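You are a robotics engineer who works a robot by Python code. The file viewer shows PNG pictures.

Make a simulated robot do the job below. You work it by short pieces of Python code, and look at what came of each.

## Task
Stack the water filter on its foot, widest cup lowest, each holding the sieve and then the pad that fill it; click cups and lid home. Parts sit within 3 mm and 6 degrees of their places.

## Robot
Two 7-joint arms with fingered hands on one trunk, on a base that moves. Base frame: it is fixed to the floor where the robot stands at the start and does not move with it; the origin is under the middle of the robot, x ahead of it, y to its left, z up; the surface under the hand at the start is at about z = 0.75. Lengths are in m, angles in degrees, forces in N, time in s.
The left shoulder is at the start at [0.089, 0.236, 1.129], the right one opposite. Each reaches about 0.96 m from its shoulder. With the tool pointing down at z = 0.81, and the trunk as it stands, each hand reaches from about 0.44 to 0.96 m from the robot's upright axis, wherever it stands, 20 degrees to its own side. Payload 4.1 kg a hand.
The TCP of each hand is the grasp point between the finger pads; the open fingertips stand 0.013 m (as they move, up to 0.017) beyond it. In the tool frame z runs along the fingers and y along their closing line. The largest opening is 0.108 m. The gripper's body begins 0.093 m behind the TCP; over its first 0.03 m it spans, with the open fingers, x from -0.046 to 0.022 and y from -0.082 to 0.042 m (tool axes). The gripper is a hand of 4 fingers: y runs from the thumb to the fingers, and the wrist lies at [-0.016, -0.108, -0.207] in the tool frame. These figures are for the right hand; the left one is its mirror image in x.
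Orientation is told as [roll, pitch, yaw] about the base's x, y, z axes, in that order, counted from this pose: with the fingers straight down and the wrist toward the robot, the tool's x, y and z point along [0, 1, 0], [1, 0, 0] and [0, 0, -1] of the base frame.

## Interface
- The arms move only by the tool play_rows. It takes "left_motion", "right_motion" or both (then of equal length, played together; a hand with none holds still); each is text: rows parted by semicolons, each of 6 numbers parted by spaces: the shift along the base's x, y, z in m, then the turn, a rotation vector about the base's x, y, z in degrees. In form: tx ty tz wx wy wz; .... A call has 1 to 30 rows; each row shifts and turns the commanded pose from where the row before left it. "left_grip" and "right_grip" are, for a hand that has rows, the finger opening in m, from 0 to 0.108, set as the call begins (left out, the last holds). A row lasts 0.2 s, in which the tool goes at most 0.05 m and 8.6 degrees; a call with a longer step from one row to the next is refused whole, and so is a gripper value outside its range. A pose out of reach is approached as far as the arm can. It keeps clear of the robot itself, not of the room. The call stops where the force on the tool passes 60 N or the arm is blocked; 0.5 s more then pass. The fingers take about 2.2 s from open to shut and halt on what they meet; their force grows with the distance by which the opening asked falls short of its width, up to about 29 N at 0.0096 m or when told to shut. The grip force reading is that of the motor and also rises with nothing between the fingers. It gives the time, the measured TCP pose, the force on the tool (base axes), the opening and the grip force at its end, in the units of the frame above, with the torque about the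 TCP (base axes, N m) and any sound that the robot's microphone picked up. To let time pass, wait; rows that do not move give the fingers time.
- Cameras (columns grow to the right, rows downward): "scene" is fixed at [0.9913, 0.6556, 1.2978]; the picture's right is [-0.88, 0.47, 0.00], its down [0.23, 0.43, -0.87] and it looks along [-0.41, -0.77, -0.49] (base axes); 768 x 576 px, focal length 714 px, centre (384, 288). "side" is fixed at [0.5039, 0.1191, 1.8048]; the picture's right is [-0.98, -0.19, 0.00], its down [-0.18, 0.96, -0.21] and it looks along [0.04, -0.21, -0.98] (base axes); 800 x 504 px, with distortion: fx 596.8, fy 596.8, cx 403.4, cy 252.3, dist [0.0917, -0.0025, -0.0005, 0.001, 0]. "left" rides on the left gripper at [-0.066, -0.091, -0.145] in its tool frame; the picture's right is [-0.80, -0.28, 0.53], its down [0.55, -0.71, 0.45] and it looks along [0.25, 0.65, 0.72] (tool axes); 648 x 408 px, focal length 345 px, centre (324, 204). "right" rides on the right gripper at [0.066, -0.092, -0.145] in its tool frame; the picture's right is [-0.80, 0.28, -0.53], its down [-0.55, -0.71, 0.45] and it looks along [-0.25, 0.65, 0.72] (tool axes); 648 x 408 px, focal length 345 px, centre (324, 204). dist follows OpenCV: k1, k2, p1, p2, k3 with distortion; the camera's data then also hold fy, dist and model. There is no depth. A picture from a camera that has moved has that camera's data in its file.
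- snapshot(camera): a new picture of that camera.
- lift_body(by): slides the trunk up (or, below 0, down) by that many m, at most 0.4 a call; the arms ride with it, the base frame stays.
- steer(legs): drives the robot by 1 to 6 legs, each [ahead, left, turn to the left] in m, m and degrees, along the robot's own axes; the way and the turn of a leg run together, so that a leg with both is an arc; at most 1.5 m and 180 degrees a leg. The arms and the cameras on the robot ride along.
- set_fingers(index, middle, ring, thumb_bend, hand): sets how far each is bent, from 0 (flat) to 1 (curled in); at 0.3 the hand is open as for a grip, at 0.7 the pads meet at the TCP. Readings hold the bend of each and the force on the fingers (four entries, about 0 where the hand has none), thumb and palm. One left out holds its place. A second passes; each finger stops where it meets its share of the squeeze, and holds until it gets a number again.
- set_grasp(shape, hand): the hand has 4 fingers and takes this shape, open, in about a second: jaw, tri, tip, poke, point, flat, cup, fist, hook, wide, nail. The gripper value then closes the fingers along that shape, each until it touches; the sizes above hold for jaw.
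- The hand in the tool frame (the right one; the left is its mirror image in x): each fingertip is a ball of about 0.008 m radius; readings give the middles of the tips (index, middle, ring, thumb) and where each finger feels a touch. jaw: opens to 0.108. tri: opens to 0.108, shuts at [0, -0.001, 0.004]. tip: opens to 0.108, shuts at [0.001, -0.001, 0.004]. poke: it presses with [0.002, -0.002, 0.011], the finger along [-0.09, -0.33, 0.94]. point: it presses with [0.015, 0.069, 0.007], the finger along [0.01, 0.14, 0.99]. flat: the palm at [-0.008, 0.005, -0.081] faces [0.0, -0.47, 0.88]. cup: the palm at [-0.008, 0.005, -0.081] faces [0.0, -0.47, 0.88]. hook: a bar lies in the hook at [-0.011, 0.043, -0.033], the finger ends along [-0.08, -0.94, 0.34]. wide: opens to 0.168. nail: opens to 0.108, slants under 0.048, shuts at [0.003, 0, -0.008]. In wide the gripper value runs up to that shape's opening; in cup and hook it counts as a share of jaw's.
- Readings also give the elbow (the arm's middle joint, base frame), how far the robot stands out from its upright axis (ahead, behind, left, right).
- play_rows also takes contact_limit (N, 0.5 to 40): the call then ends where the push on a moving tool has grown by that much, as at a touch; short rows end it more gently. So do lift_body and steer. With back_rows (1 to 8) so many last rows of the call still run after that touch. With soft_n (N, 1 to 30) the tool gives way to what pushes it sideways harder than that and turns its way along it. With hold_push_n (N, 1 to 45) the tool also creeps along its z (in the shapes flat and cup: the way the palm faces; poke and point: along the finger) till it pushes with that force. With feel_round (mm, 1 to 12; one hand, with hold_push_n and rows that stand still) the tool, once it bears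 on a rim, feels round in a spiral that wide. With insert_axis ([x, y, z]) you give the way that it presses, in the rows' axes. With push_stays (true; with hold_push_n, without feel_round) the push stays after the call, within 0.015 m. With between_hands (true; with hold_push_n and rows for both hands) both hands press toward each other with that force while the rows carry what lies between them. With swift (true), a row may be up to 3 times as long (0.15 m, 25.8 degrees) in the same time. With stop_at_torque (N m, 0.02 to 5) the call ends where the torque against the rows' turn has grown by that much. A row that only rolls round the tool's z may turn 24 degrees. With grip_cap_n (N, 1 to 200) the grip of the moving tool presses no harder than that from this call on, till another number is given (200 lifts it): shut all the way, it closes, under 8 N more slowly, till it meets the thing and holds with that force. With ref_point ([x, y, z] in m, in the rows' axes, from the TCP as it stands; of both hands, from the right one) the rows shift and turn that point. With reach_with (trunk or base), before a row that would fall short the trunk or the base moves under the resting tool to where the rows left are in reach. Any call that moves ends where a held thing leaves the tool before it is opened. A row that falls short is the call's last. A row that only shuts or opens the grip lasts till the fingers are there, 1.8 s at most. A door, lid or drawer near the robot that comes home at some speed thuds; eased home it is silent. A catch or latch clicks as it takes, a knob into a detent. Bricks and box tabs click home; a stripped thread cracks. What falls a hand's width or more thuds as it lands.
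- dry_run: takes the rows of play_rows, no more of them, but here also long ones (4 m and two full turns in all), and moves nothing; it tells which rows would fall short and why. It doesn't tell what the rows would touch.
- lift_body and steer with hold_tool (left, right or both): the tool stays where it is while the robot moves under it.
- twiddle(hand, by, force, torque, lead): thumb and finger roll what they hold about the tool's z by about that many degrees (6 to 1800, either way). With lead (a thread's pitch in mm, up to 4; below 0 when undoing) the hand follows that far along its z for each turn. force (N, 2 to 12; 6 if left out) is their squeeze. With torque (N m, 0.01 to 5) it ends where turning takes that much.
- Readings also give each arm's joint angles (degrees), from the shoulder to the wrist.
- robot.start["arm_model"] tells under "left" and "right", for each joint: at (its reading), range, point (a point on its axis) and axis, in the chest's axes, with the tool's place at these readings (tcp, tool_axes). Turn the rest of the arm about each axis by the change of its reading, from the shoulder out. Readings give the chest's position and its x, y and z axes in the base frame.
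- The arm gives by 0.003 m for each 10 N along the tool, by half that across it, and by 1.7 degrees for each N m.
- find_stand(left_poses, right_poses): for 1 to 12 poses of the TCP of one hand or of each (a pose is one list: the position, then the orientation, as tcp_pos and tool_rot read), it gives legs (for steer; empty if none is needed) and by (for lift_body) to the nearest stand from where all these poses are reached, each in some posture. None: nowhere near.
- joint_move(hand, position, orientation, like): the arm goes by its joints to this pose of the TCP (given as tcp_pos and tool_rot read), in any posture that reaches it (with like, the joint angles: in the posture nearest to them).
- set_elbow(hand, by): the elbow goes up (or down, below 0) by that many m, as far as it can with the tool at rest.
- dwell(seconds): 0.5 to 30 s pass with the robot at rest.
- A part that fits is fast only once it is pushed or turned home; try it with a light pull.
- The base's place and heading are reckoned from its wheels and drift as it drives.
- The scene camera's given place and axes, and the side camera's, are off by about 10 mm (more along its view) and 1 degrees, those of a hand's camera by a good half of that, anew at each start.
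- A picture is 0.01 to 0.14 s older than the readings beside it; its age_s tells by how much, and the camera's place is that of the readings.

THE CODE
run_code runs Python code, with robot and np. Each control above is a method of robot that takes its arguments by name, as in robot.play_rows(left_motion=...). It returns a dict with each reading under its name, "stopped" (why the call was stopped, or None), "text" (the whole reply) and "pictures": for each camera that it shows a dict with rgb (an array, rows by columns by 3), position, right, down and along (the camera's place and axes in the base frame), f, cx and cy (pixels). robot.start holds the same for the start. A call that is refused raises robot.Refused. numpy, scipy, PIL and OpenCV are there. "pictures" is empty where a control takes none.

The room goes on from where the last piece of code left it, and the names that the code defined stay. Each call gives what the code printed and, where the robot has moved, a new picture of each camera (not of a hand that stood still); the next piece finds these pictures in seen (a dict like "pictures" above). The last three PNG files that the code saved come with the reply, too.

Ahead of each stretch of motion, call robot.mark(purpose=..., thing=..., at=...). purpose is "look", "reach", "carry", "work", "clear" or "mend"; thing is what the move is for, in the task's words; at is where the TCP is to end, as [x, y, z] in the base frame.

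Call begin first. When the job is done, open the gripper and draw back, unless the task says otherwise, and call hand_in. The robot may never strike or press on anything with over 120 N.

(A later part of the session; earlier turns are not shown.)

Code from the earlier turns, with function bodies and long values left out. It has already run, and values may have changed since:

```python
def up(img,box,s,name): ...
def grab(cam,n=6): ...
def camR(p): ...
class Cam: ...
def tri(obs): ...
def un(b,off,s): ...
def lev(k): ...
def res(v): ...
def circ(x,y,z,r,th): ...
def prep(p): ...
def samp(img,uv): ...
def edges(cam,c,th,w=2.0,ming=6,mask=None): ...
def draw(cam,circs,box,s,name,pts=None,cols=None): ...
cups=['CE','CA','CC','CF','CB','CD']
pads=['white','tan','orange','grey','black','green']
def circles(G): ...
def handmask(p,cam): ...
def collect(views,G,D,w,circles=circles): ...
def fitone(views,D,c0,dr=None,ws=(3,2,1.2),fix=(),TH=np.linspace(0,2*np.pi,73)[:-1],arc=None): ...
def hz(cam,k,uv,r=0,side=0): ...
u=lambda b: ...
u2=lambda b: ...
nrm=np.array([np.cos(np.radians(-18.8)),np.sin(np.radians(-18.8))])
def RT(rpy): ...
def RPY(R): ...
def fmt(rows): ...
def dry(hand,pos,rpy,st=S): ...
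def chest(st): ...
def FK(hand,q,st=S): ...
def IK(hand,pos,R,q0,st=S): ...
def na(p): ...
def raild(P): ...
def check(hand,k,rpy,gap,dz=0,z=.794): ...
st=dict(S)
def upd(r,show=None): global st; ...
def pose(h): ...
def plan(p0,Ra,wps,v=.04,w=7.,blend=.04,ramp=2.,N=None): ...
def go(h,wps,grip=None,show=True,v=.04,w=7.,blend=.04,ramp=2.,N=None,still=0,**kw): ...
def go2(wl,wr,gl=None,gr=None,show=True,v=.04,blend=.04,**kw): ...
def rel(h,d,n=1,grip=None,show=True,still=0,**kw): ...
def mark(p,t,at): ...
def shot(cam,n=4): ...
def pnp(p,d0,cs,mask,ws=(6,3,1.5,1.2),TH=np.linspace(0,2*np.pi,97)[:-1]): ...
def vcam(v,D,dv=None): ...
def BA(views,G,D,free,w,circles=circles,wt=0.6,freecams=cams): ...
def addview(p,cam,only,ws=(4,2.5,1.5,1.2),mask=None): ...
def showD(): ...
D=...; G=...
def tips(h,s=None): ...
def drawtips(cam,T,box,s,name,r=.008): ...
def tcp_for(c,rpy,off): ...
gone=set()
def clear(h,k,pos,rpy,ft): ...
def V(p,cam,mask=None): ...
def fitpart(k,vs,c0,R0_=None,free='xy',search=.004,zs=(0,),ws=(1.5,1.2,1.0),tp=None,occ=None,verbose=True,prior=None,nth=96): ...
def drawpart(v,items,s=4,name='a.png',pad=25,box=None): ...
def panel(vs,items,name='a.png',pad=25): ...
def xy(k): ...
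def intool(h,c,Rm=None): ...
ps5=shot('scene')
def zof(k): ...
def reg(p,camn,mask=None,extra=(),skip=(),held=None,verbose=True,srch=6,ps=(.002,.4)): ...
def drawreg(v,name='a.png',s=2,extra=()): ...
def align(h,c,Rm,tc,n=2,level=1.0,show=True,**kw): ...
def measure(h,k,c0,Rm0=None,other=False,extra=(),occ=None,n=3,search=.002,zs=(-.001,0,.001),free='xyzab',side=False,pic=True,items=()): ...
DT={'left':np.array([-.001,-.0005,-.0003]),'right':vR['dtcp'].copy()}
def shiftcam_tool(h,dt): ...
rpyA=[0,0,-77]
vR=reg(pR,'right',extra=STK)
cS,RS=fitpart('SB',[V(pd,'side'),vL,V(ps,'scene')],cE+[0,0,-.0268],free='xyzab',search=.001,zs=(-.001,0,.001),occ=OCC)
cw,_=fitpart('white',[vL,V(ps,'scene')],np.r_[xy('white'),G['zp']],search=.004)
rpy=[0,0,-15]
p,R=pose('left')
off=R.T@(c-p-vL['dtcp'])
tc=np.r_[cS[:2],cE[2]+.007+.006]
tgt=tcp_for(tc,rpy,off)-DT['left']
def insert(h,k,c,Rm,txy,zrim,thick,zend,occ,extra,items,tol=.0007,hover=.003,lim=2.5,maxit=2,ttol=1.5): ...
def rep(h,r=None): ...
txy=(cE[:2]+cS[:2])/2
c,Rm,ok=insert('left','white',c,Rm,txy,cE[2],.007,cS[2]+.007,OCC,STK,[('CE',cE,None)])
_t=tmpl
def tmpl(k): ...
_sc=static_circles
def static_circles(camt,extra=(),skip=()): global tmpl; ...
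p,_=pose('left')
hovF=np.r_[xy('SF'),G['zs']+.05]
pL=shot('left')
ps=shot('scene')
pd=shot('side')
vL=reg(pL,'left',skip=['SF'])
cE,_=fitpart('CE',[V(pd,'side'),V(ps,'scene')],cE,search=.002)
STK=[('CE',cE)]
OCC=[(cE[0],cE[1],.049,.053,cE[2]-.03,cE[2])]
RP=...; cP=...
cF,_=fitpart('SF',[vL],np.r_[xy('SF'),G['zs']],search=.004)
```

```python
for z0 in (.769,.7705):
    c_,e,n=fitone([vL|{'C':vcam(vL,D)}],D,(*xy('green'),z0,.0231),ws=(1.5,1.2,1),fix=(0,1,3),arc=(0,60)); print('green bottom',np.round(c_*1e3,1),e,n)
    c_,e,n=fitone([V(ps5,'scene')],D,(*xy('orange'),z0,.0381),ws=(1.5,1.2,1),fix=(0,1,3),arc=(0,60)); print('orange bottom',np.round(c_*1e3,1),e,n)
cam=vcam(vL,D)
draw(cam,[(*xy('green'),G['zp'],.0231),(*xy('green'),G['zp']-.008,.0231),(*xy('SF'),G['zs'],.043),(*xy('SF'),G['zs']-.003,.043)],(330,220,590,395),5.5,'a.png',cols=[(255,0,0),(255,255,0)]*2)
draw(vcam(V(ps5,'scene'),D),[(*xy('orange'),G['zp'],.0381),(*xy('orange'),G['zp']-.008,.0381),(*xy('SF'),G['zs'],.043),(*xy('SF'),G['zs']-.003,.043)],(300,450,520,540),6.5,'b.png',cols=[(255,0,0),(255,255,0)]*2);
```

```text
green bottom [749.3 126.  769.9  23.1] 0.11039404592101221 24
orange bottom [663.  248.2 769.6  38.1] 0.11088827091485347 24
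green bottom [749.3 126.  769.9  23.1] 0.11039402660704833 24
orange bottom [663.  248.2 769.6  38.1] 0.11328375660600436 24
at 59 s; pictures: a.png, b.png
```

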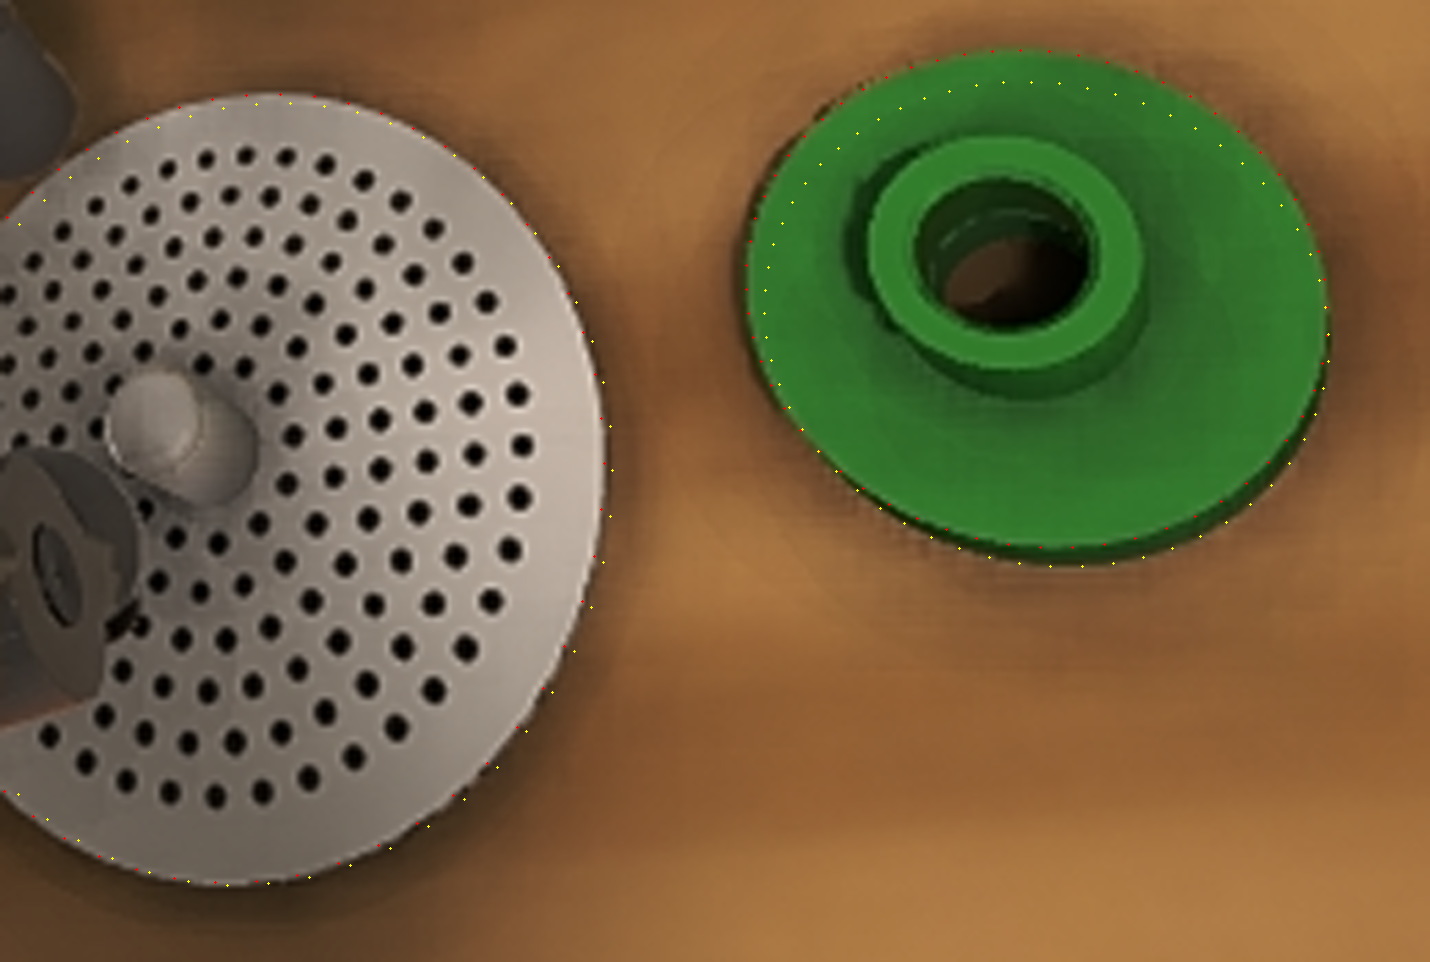

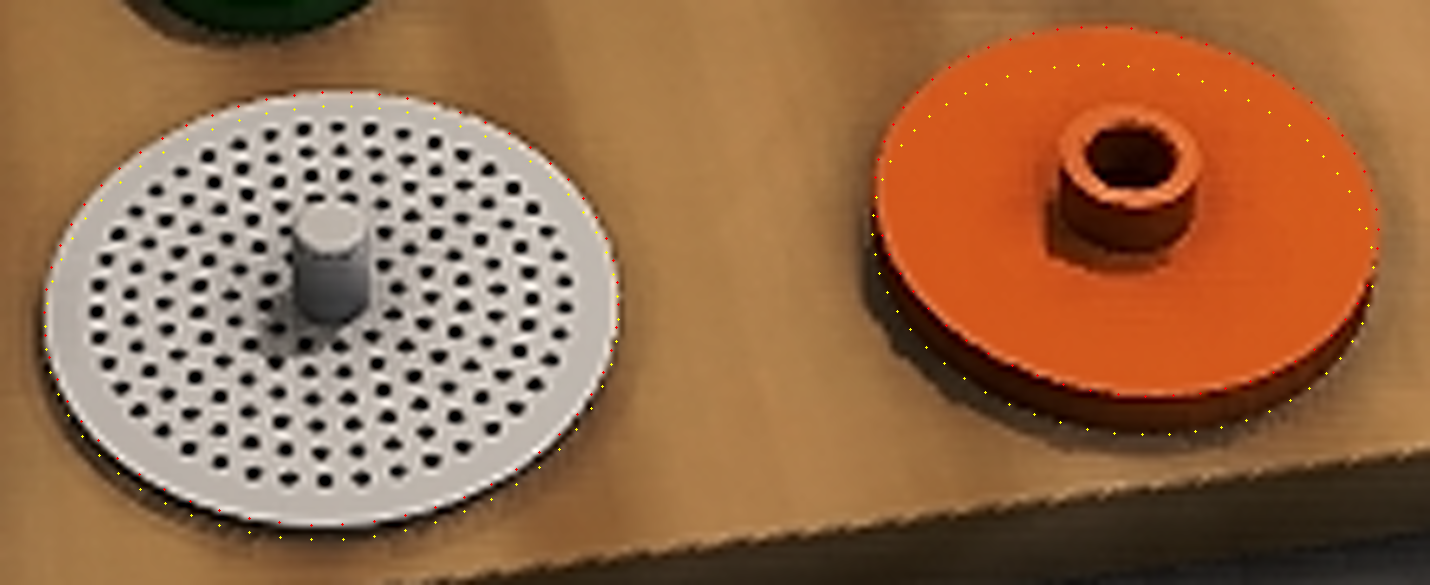

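```python
def tmpl(k):
    if k in pads:
        R=.0481-.005*pads.index(k); return [(0,R),(.0098,.0104),(.0098,.0068),(-.008,R)],[(.0068,.0104,0,.0098),(0,R-.0003,-.008,0)]
    return _t(k)
def pinch(h,k,label,c,rpy,gap=.0143,force=9,xo=.001,yo=.001,extra=None):
    extra=STK if extra is None else extra
    sx=1 if h=='right' else -1
    g=tcp_for(c,rpy,[sx*xo,yo,gap])-DT[h]
    mark('reach',label,g)
    go(h,[(g+[0,0,.005],rpy,.016),(g,rpy,.005)],blend=.002,ramp=1.5)
    v=reg(shot(h,2),h,extra=extra,skip=[k]); c1,_=fitpart(k,[v],c,search=.002)
    p,R=pose(h); o=R.T@(c1-p-v['dtcp']); print('  before closing, in tool',np.round(o*1e3,1),'touch',st.get(h+'_touch') if max(st[h+'_finger forces'])>.3 else None)
    assert abs(o[0]-sx*xo)<.0035 and abs(o[1]-yo)<.004 and o[2]<gap+.0025
    up_=.001 if max(st[h+'_finger forces'])>.8 else 0
    rel(h,[0,0,up_],n=1,still=5 if up_ else 0,grip=0.0,grip_cap_n=force)
    print('  ',st[h+'_fingertips'],st.get(h+'_touch'))
    v=reg(shot(h,2),h,extra=extra,skip=[k]); c2,Rm=fitpart(k,[v],c1,search=.004)
    p,R=pose(h); off=R.T@(c2-p-v['dtcp']); print('  held, in tool',np.round(off*1e3,1))
    assert st[h+'_finger_force']>3
    gone.add(k); return off
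offL=pinch('left','SF','second sieve',cF,[0,0,0])
DT['right']=vR['dtcp'].copy()
gA=tcp_for([*xy('CA'),G['zc']-.0105],rpyA,[-.003,0,0])-DT['right']
WAITL=np.array([.575,.20,.90])
mark('carry','second sieve',WAITL)
p,_=pose('left')
r=go2([(p+[0,0,.05],None,.025),(WAITL,[0,0,-15])],[(gA+[0,0,.03],rpyA)])
gone.add('CE')
pR=shot('right'); ps=shot('scene')
vR=reg(pR,'right',extra=STK); ca,_=fitpart('CA',[vR,V(ps,'scene')],np.r_[xy('CA'),G['zc']],search=.004)
clear('right','CA',pose('right')[0]+vR['dtcp'],st['right_tool_rot'],st['right_fingertips']); print(st['right_fingertips'])
```

```text
t=60.9 left pos=[0.7763, 0.206, 0.7863] rot=[-0.1, 0.1, 0.0] F=[0.0, 0.5, -0.3] M=[-0.02, 0.01, 0.0] gap=0.0281 gf=0.1 ff=[0.0, 0.1, 0.0, 0.0, 0.1, 0.1] stop=None 
reg left [-0.1 -0.4  0. ] [ 0.27 -0.12 -0.08] res 0.20 251 / 285 tcp shift [-0.5  0.  -0.2]
fit SF ['left'] c=[775.9 204.4 772.7] tilt=[0. 0.] res=0.21 n=[141] sd=[0.1 0.1]
  before closing, in tool [-1.5  0.2 13.4] touch None
t=62.4 left pos=[0.7764, 0.2061, 0.7866] rot=[-0.1, 0.1, 0.0] F=[0.3, 0.1, 0.7] M=[-0.04, -0.01, -0.04] gap=0.0015 gf=5.8 ff=[6.2, 1.7, 0.0, 0.0, 5.8, 0.0] stop=None {'left_mean force': [0.01, 0.11, 0.35]}
   [[-0.0107, 0.0058, 0.005], [0.0085, 0.0073, 0.003], [0.0272, -0.0081, -0.0621], [-0.0002, -0.0117, 0.0034]] [[-0.0066, 0.0056, 0.0077], [0.0041, 0.0025, 0.0028], None, [-0.001, -0.0056, 0.0034]]
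reg left [ 0.  -0.1 -0. ] [ 0.25 -0.08 -0.05] res 0.21 260 / 285 tcp shift [-0.6  0.1 -0.3]
fit SF ['left'] c=[776.2 206.  772.7] tilt=[0. 0.] res=0.26 n=[117] sd=[0.1 0.1]
  held, in tool [-0.1  0.4 13.7]
t=65.5 left pos=[0.5748, 0.1998, 0.8992] rot=[0.3, 0.2, -14.7] F=[0.8, 0.0, 0.2] M=[-0.01, -0.03, -0.01] gap=0.0 gf=6.2 ff=[7.6, 7.7, 0.1, 0.0, 4.9, 0.1] stop=None 
t=65.5 right pos=[0.7108, -0.3489, 0.8268] rot=[0.0, -0.1, -76.9] F=[0.4, 0.1, 0.6] M=[-0.02, 0.0, -0.03] gap=0.1056 gf=0.2 ff=[0.1, 0.0, 0.1, 0.1, 0.0, 0.0] stop=None 
reg right [-0.1 -1.1  1.1] [ 0.03 -0.13  0.09] res 0.17 151 / 176 tcp shift [ 0.4 -1.5 -0.1]
fit CA ['right', 'scene'] c=[ 707.1 -351.5  807.1] tilt=[0. 0.] res=0.22 n=[128, 199] sd=[0.1 0.1]
own [  2.7   5.8 -31.7   5.3] nb [117.1 126.8  77.3  28.8] wall [19.3 31.1 84.2 95.3] z [821.8 823.3 886.3 824.8]
[[0.0086, 0.0573, 0.005], [-0.0081, 0.0617, 0.0035], [-0.0271, -0.0082, -0.0596], [-0.0072, -0.0612, 0.0018]]
at 66 s; pictures: scene, right, left, side
```

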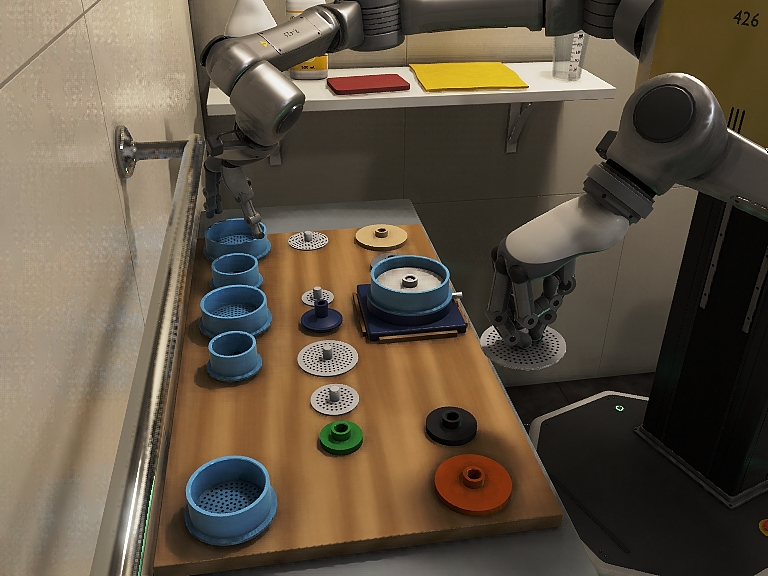

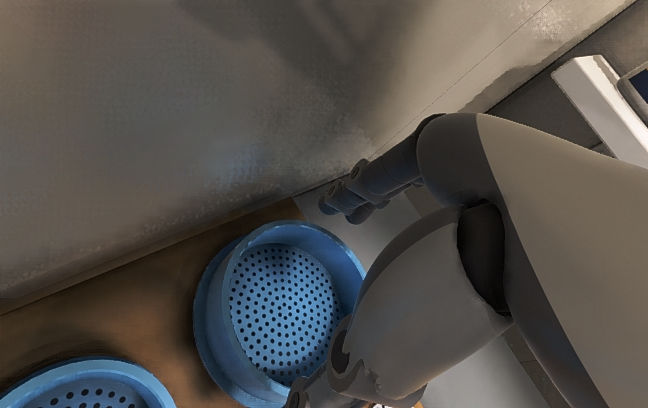

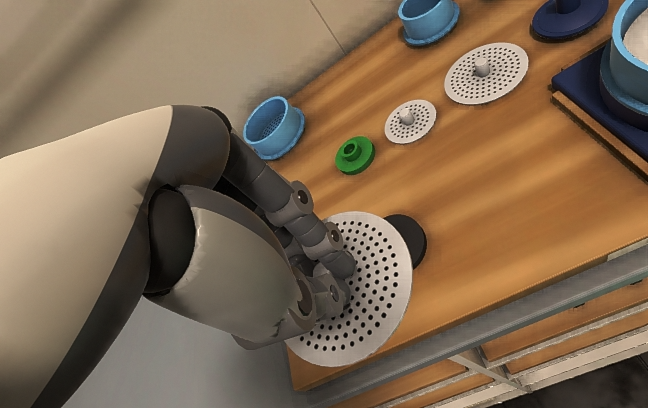

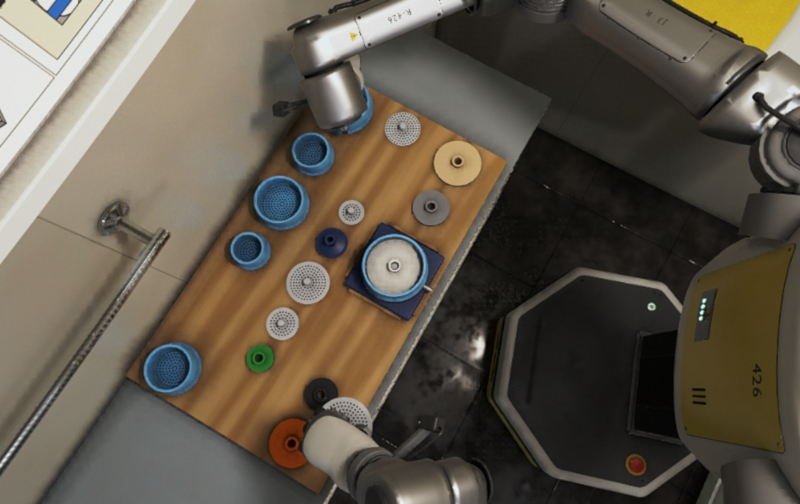

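```python
def grabcup(h,k,label,c,rpy,v,force=22,depth=.008,o=(-.003,.0005)):
    sx=1 if h=='right' else -1
    DT[h]=v['dtcp'].copy()
    g=tcp_for(c,rpy,[sx*o[0],o[1],-depth])-DT[h]
    mark('reach',label,g)
    p,_=pose(h)
    r=go(h,[(np.r_[g[:2],p[2]-.008],rpy,.012),(g,rpy,.012)],blend=.004,ramp=1.5,contact_limit=6)
    assert r['stopped'] is None
    R_=.053-.005*cups.index(k)
    rel(h,[0,0,0],n=1,grip=max(0,2*R_-.022),grip_cap_n=force)
    print('  ',st[h+'_fingertips'],st.get(h+'_touch'))
    gone.add(k)
    v=reg(shot(h,2),h,extra=STK,held=[(k,c)]); c2,Rm=fitpart(k,[v,V(shot('scene',2),'scene')],c,search=.004)
    p,R=pose(h); off=R.T@(c2-p-v.get('dtcp',DT[h])); print('  held, in tool',np.round(off*1e3,1))
    assert st[h+'_finger_force']>10
    return off
off=grabcup('right','CA','second cup',ca,rpyA,vR,o=(-.003,-.001))
p,_=pose('right'); rpy=[0,0,-10]
tc=cE+[0,0,.0375+.007]
tgt=tcp_for(tc,rpy,off)-np.array([.0003,0,-.0003])
mark('carry','second cup',tgt-[0,0,.012])
r=go('right',[(p+np.r_[-nrm*.004,.055],None,.025),(tgt+[.01,-.02,.02],rpy),(tgt,rpy,.015)],blend=.025)
c,Rm,vs=measure('right','CA',tc,extra=STK,search=.004,zs=(-.002,-.001,0,.001),items=[('CE',cE,None)])
print('err',np.round((c-cE)*1e3,1))
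```

```text
t=67.2 right pos=[0.7098, -0.3494, 0.7992] rot=[0.0, -0.2, -76.9] F=[0.5, 0.1, -0.8] M=[-0.03, -0.01, -0.01] gap=0.1056 gf=0.1 ff=[0.0, 0.0, 0.1, 0.0, 0.0, 0.0] stop=None 
t=68.1 right pos=[0.7095, -0.3499, 0.799] rot=[0.0, -0.1, -76.9] F=[-0.2, 1.2, 0.5] M=[-0.05, 0.0, 0.01] gap=0.0948 gf=21.9 ff=[5.6, 5.2, 0.0, 0.0, 11.4, 0.0] stop=None {'right_mean force': [0.18, 0.05, -0.03]}
   [[0.0091, 0.0568, 0.0048], [-0.0094, 0.0526, 0.0044], [-0.0271, -0.0072, -0.062], [-0.0054, -0.0516, 0.0036]] [[0.008, 0.0465, -0.0079], [-0.009, 0.0487, 0.0041], None, [-0.0044, -0.0471, 0.001]]
reg right [ 0.9 -1.7  1.6] [-0.11 -0.11  0.02] res 0.13 47 / 63 tcp shift [ 0.4 -2.8  0.4]
fit CA ['right', 'scene'] c=[ 707.3 -351.6  807.1] tilt=[0. 0.] res=0.23 n=[85, 207] sd=[0.1 0.1]
  held, in tool [-2.3 -1.7 -7.7]
t=71.8 right pos=[0.5573, -0.062, 0.8676] rot=[-0.2, 0.0, -10.4] F=[-0.1, 0.3, -0.8] M=[-0.02, -0.02, 0.01] gap=0.0923 gf=22.2 ff=[8.2, 11.8, 0.0, 0.1, 20.1, 0.0] stop=None 
reg right [-1.4 -0.6 -0.8] [-0.04 -0.04 -0.05] res 0.13 537 / 551 tcp shift [-0.1  1.7  0.1]
fit CA ['scene', 'right'] c=[557.9 -63.3 875.8] tilt=[ 0.2 -0.1] res=0.22 n=[190, 82] sd=[0.1 0.1 0.1 2.4 2.7]
err [ 3.2  2.  44.5]
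at 72 s; pictures: scene, right, side, a.png
```

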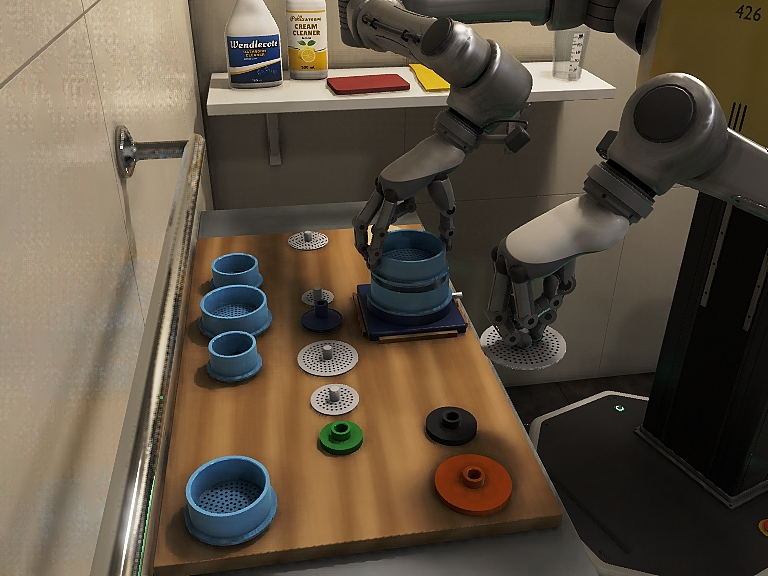

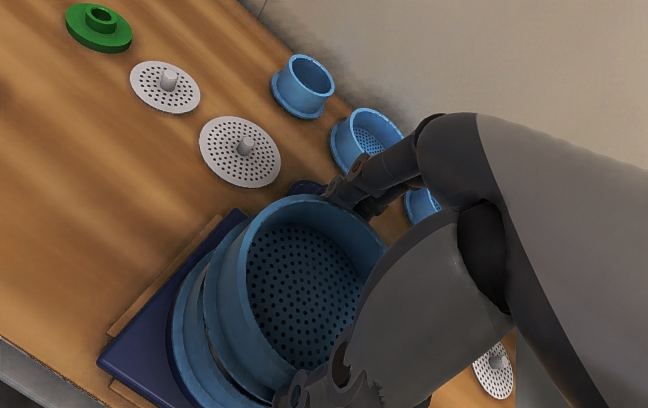

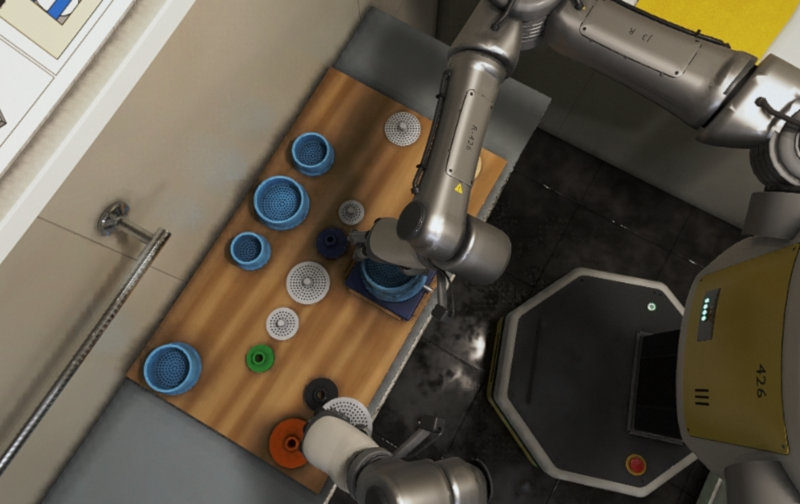

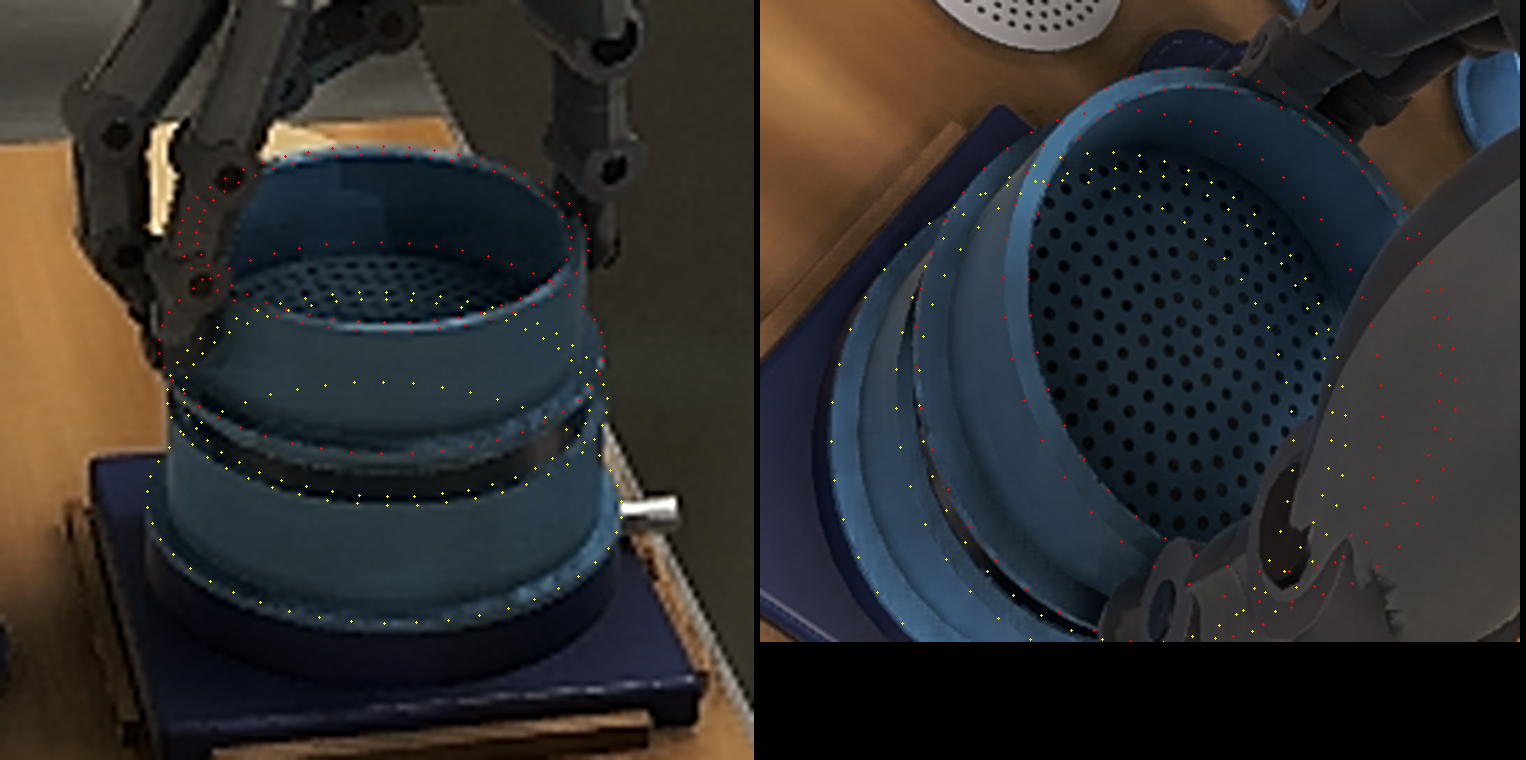

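```python
def seat(h,k,label,c,Rm,low,hgt=.0375,pitch=.032,lim=9,tol=.0006):
    lk,lc=low; txy=lc[:2]; items=[(lk,lc,None)]
    for it in range(2):
        err=np.linalg.norm(c[:2]-txy); tilt=np.degrees(np.linalg.norm(Rm[:2,2]))
        if err<tol+.0003*it and tilt<.8+.7*it: break
        tc=np.r_[txy,min(c[2],lc[2]+hgt+.0025)]
        align(h,c,Rm,tc,n=2 if it==0 else 1,level=1.0 if tilt>.5 else 0.)
        c,Rm,vs=measure(h,k,tc,extra=STK,search=.0015,items=items)
        print('  err',np.round((c-lc)*1e3,1))
    if np.linalg.norm(c[:2]-txy)>.0011: return c,Rm,False
    e=(txy-c[:2])*.8; dz=c[2]-(lc[2]+pitch)
    mark('work',label,pose(h)[0]-[0,0,dz])
    n=int(np.ceil((dz+.006)/.0015))
    rows=[[e[0],e[1],-.001,0,0,0]]+[[0,0,-.0015,0,0,0]]*n
    r=upd(robot.play_rows(**{h+'_motion':fmt(rows)},contact_limit=lim),h)
    c,Rm,vs=measure(h,k,lc+[0,0,pitch],extra=STK,search=.0015,zs=(-.001,0,.001,.002,.003,.004,.005),items=items)
    print('  seated',np.round((c-lc)*1e3,1),'heard',r.get('heard'))
    return c,Rm,r.get('heard')
c,Rm,ok=seat('right','CA','second cup',c,Rm,STK[-1])
```

```text
t=72.7 right pos=[0.5538, -0.0635, 0.8642] rot=[-0.1, 0.0, -10.5] F=[-0.3, 0.4, -2.1] M=[0.01, -0.01, 0.01] gap=0.0915 gf=21.9 ff=[8.3, 11.5, 0.0, 0.0, 19.8, 0.1] stop=None 
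reg right [ 0.3 -0.9  0.1] [ 0.04 -0.03 -0.07] res 0.13 515 / 531 tcp shift [0.7 0.  0.4]
fit CA ['scene', 'right'] c=[555.  -64.5 872.3] tilt=[0.1 0.4] res=0.21 n=[193, 94] sd=[0.1 0.1 0.1 2.2 2.5]
  err [ 0.3  0.8 40.9]
t=75.4 right pos=[0.5542, -0.0643, 0.855] rot=[-0.1, -0.4, -10.4] F=[-0.6, 0.0, 0.5] M=[-0.01, 0.0, 0.01] gap=0.0932 gf=22.7 ff=[8.2, 10.9, 0.0, 0.1, 19.6, 0.1] stop=stopped in row 11 (right hand): the force on the tool changed by as much as {'heard': 'snap'}
reg right [ 0.8 -0.2 -0.4] [ 0.03 -0.1   0.05] res 0.13 480 / 494 tcp shift [-0.  -0.8  0.9]
fit CA ['scene', 'right'] c=[555.  -65.7 862.9] tilt=[-0.4  0.2] res=0.23 n=[184, 94] sd=[0.1 0.1 0.1 2.4 2.7]
  seated [ 0.3 -0.4 31.5] heard snap
at 75 s; pictures: scene, right, side, a.png
```

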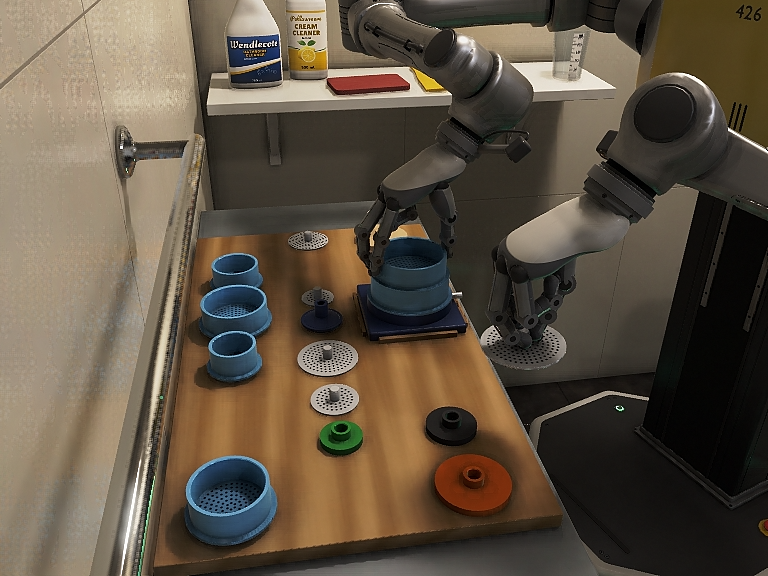

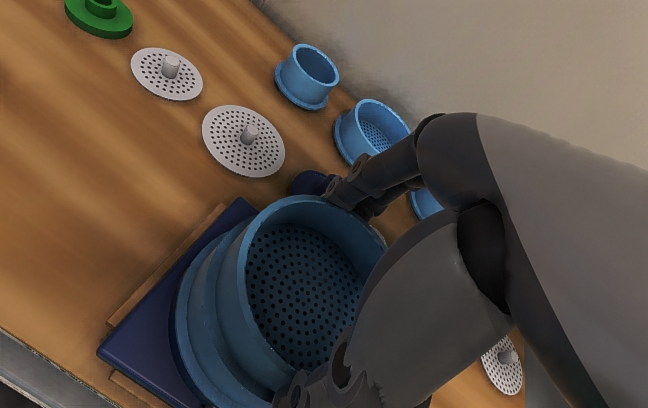

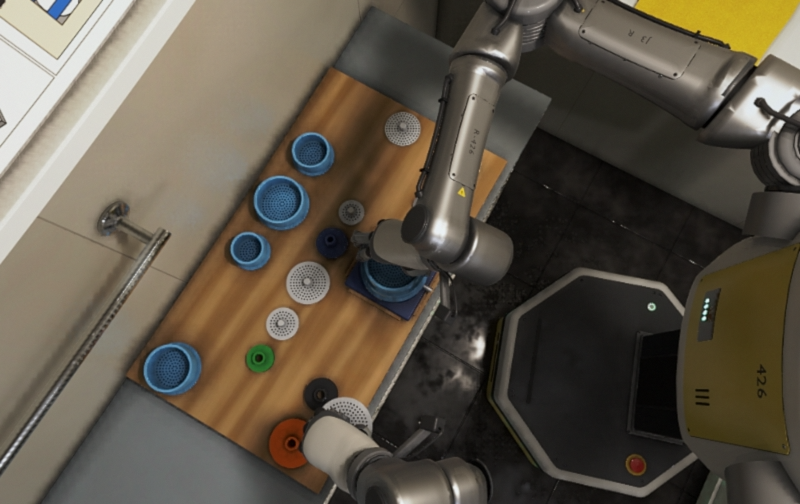

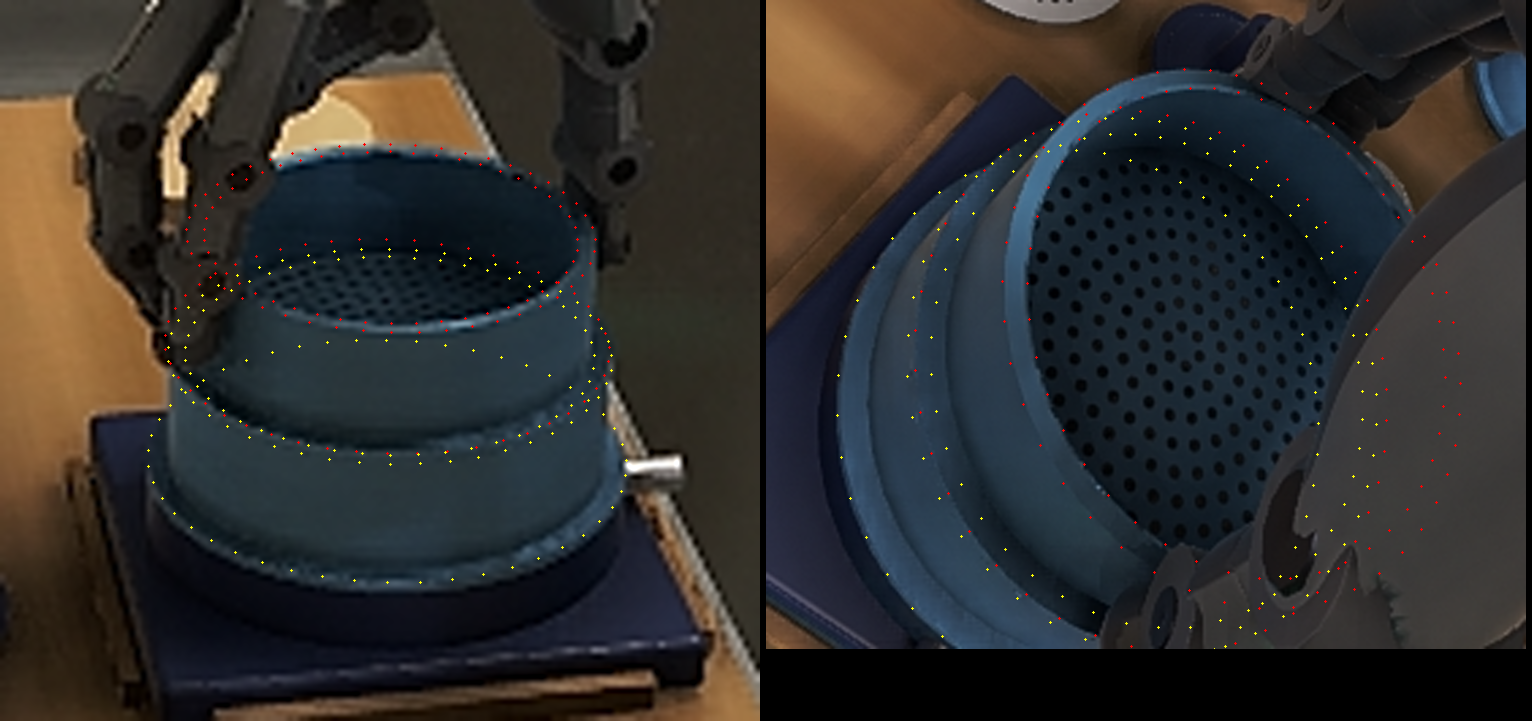

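```python
def pull(h):
    z0=pose(h)[0][2]
    r=upd(robot.play_rows(**{h+'_motion':fmt([[0,0,.001,0,0,0]]*4)},contact_limit=3),h)
    print('  pull: rose',round((pose(h)[0][2]-z0)*1e3,1),'mm; stopped:',bool(r['stopped']))
    return bool(r['stopped'])
held=pull('right')
assert held
p,_=pose('right')
mark('clear','second cup',p+[0,0,.04])
rel('right',[0,0,0],n=1,grip=.108)
go('right',[(p+[0,0,.035],None,.025)],ramp=1.5)
cA=np.r_[cE[:2],cE[2]+.032]
hovT=np.r_[xy('tan'),G['zp']+.045]
rpyL=[0,0,-15]
tc=cA+[0,0,.003+.008]
tgt=tcp_for(tc,rpyL,offL)-np.array([-.0008,-.0005,-.0002])
mark('carry','second sieve',tgt-[0,0,.036])
r=go2([(np.array([.57,.12,.905]),None,.015),(tgt+[0,.01,.014],rpyL),(tgt,rpyL,.015)],[(np.array([.50,-.22,.895]),[0,0,-15]),(hovT,[0,0,-20],.02)],gr=.034,blend=.03)
ps=shot('scene'); pL=shot('left'); vL=reg(pL,'left',held=[('SF',tc)])
cA,RA=fitpart('CA',[V(ps,'scene'),vL],cA,search=.002,free='xyz')
STK=[('CE',np.r_[cA[:2],cE[2]]),('CA',cA)]
c,Rm,vs=measure('left','SF',tc,search=.004,zs=(-.002,-.001,0,.001,.002),items=[('CA',cA,None)])
print('err',np.round((c-cA)*1e3,1),st['left_fingertips'],st['left_touch'])
```

```text
t=76.8 right pos=[0.5539, -0.0644, 0.8552] rot=[-0.1, -0.4, -10.4] F=[0.0, -0.8, -2.1] M=[0.0, -0.11, 0.03] gap=0.0926 gf=22.1 ff=[8.7, 12.3, 0.0, 0.0, 19.8, 0.0] stop=stopped in row 4 (right hand): the force on the tool changed by as much as  
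  pull: rose 0.2 mm; stopped: True
t=78.2 right pos=[0.5538, -0.0643, 0.8551] rot=[-0.1, 0.0, -10.4] F=[0.5, 0.1, -0.7] M=[-0.01, -0.02, -0.03] gap=0.1057 gf=0.0 ff=[0.0, 0.0, 0.1, 0.0, 0.0, 0.1] stop=None {'right_mean force': [0.42, -0.07, -0.64]}
t=79.3 right pos=[0.5548, -0.0651, 0.8911] rot=[-0.1, 0.0, -10.4] F=[0.3, -0.4, 0.5] M=[0.07, 0.01, 0.03] gap=0.1057 gf=0.1 ff=[0.0, 0.0, 0.0, 0.0, 0.0, 0.1] stop=None 
t=83.3 left pos=[0.554, -0.0649, 0.8872] rot=[0.2, -0.2, -15.1] F=[0.2, 0.1, 0.0] M=[0.02, 0.01, 0.01] gap=0.0004 gf=6.5 ff=[8.3, 8.3, 0.0, 0.0, 4.9, 0.0] stop=None 
t=83.3 right pos=[0.4804, -0.2844, 0.8221] rot=[0.1, 0.2, -19.8] F=[-0.4, 0.3, -0.2] M=[-0.03, 0.02, 0.01] gap=0.0333 gf=0.0 ff=[0.0, 0.0, 0.0, 0.0, 0.0, 0.1] stop=None 
reg left [ 1.6 -0.8 -0.2] [0.1  0.05 0.01] res 0.13 614 / 636 tcp shift [-0.6 -1.4 -0.3]
fit CA ['scene', 'left'] c=[554.7 -65.6 863.3] tilt=[0. 0.] res=0.22 n=[202, 107] sd=[0.1 0.1 0.1]
reg left [ 1.6 -0.9 -0.2] [0.11 0.05 0.  ] res 0.13 614 / 636 tcp shift [-0.6 -1.4 -0.3]
fit SF ['scene', 'left'] c=[557.  -66.  873.6] tilt=[ 0.3 -1.1] res=0.22 n=[148, 80] sd=[0.1 0.1 0.1 4.2 4.1]
err [ 2.3 -0.4 10.3] [[-0.0101, 0.0041, 0.0045], [0.0102, 0.007, 0.004], [0.0278, -0.0048, -0.0711], [-0.0007, -0.0086, 0.0037]] [[-0.0062, 0.003, 0.0048], [0.0064, 0.0047, 0.0041], None, [-0.0014, -0.0027, 0.0039]]
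at 83 s; pictures: scene, right, left, side, a.png
```

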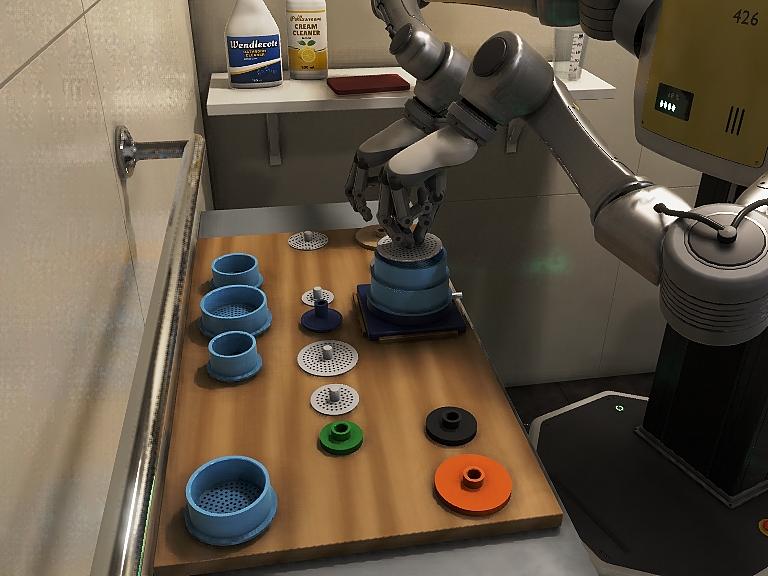

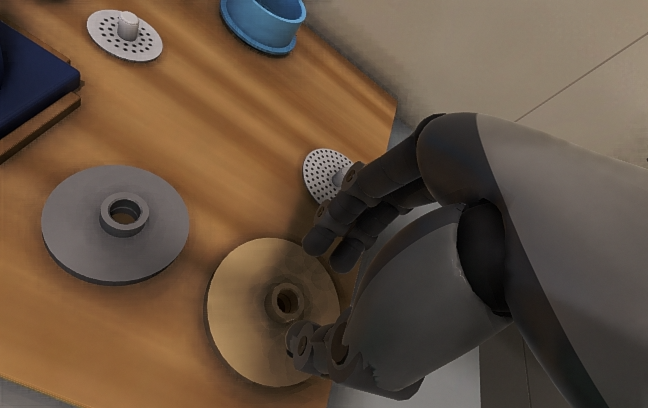

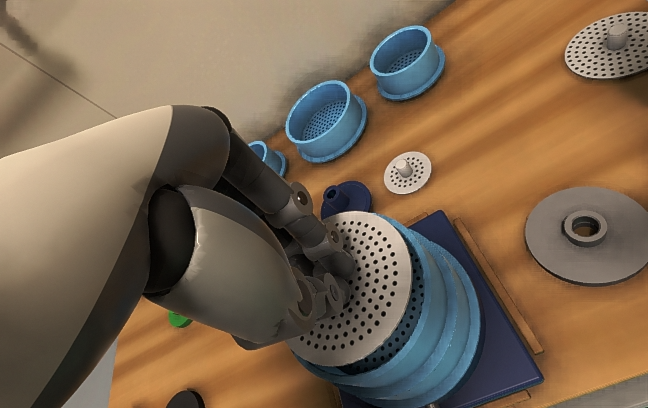

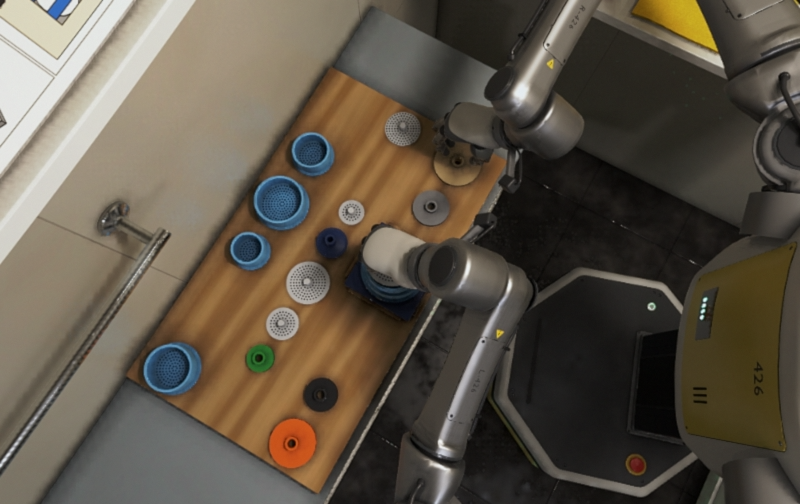

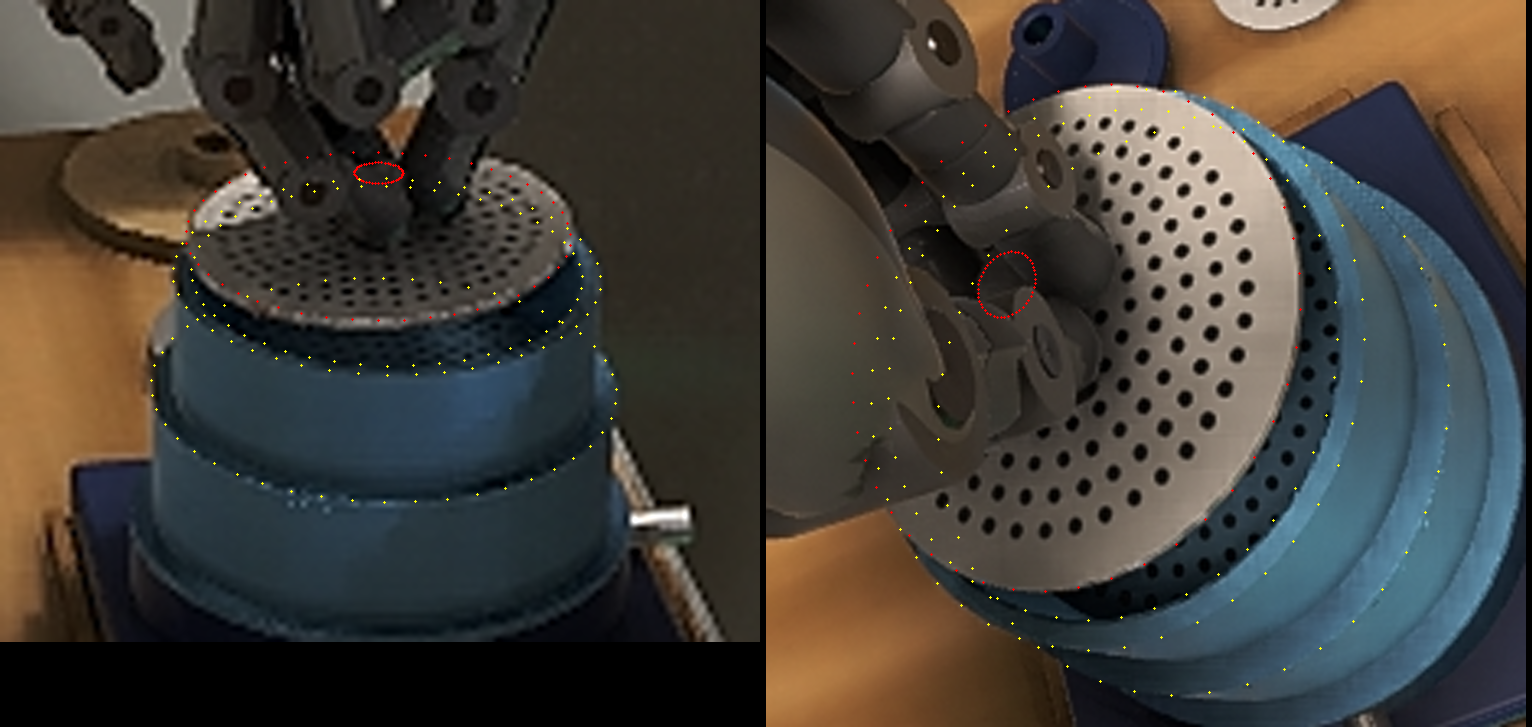

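```python
def occof(k,c):
    R_=.0531-.005*cups.index(k); return [(c[0],c[1],R_-.004,R_,c[2]-.03,c[2])]
STK=[('CA',cA)]
c,Rm,ok=insert('left','SF',c,Rm,cA[:2],cA[2],.003,cA[2]-.0258,occof('CA',cA),STK,[('CA',cA,None)])
print(ok,st['left_fingertips'],st['left_touch'])
```

```text
t=84.0 left pos=[0.5508, -0.0653, 0.8833] rot=[-0.8, -0.5, -15.3] F=[-0.3, 0.4, 0.0] M=[0.01, -0.01, 0.02] gap=0.0004 gf=6.2 ff=[8.3, 8.3, 0.0, 0.0, 4.9, 0.0] stop=None 
reg left [ 0.9 -0.7 -0.3] [ 0.18  0.09 -0.06] res 0.14 644 / 690 tcp shift [-0.5 -0.6  0.1]
fit SF ['scene', 'left'] c=[553.8 -66.3 869.7] tilt=[0.9 0.4] res=0.22 n=[141, 74] sd=[0.1 0.1 0.1 4.3 4.9]
  err [-0.9 -0.7  6.4]
t=84.6 left pos=[0.5527, -0.0647, 0.8836] rot=[-0.4, -1.1, -15.3] F=[0.9, -0.4, 0.3] M=[-0.03, -0.02, -0.02] gap=0.0004 gf=6.2 ff=[8.2, 8.4, 0.1, 0.1, 5.0, 0.1] stop=None 
reg left [ 2.1 -0.3 -0.5] [ 0.08  0.21 -0.02] res 0.13 661 / 701 tcp shift [-1.  -1.1 -0.3]
fit SF ['scene', 'left'] c=[554.7 -65.5 869.8] tilt=[1.6 1. ] res=0.25 n=[152, 78] sd=[0.1 0.1 0.1 4.1 4. ]
  err [0.  0.2 6.6]
t=87.4 left pos=[0.552, -0.0644, 0.8517] rot=[-0.4, -1.1, -15.3] F=[-0.1, 0.3, -0.7] M=[-0.03, 0.0, 0.03] gap=0.0003 gf=7.5 ff=[8.4, 8.3, 0.0, 0.0, 5.3, 0.0] stop=stopped in row 10 (left hand): the force on the tool changed by as much as  
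reg left [ 1.4 -0.6  0. ] [ 0.17  0.03 -0.01] res 0.13 594 / 630 tcp shift [-0.6 -1.  -0.6]
fit SF ['scene', 'left'] c=[555.6 -66.  836.9] tilt=[0.3 1.6] res=0.21 n=[106, 59] sd=[0.1 0.1 0.1 5.2 4.8]
  err [  0.9  -0.3 -26.4] to go -0.6
True [[-0.0101, 0.0041, 0.0045], [0.0102, 0.0068, 0.0034], [0.0278, -0.0048, -0.0711], [-0.0007, -0.0086, 0.0037]] [[-0.0062, 0.0038, 0.0038], [0.0058, 0.0048, 0.004], None, [0.0001, -0.0018, 0.0028]]
at 87 s; pictures: scene, left, side, a.png
```

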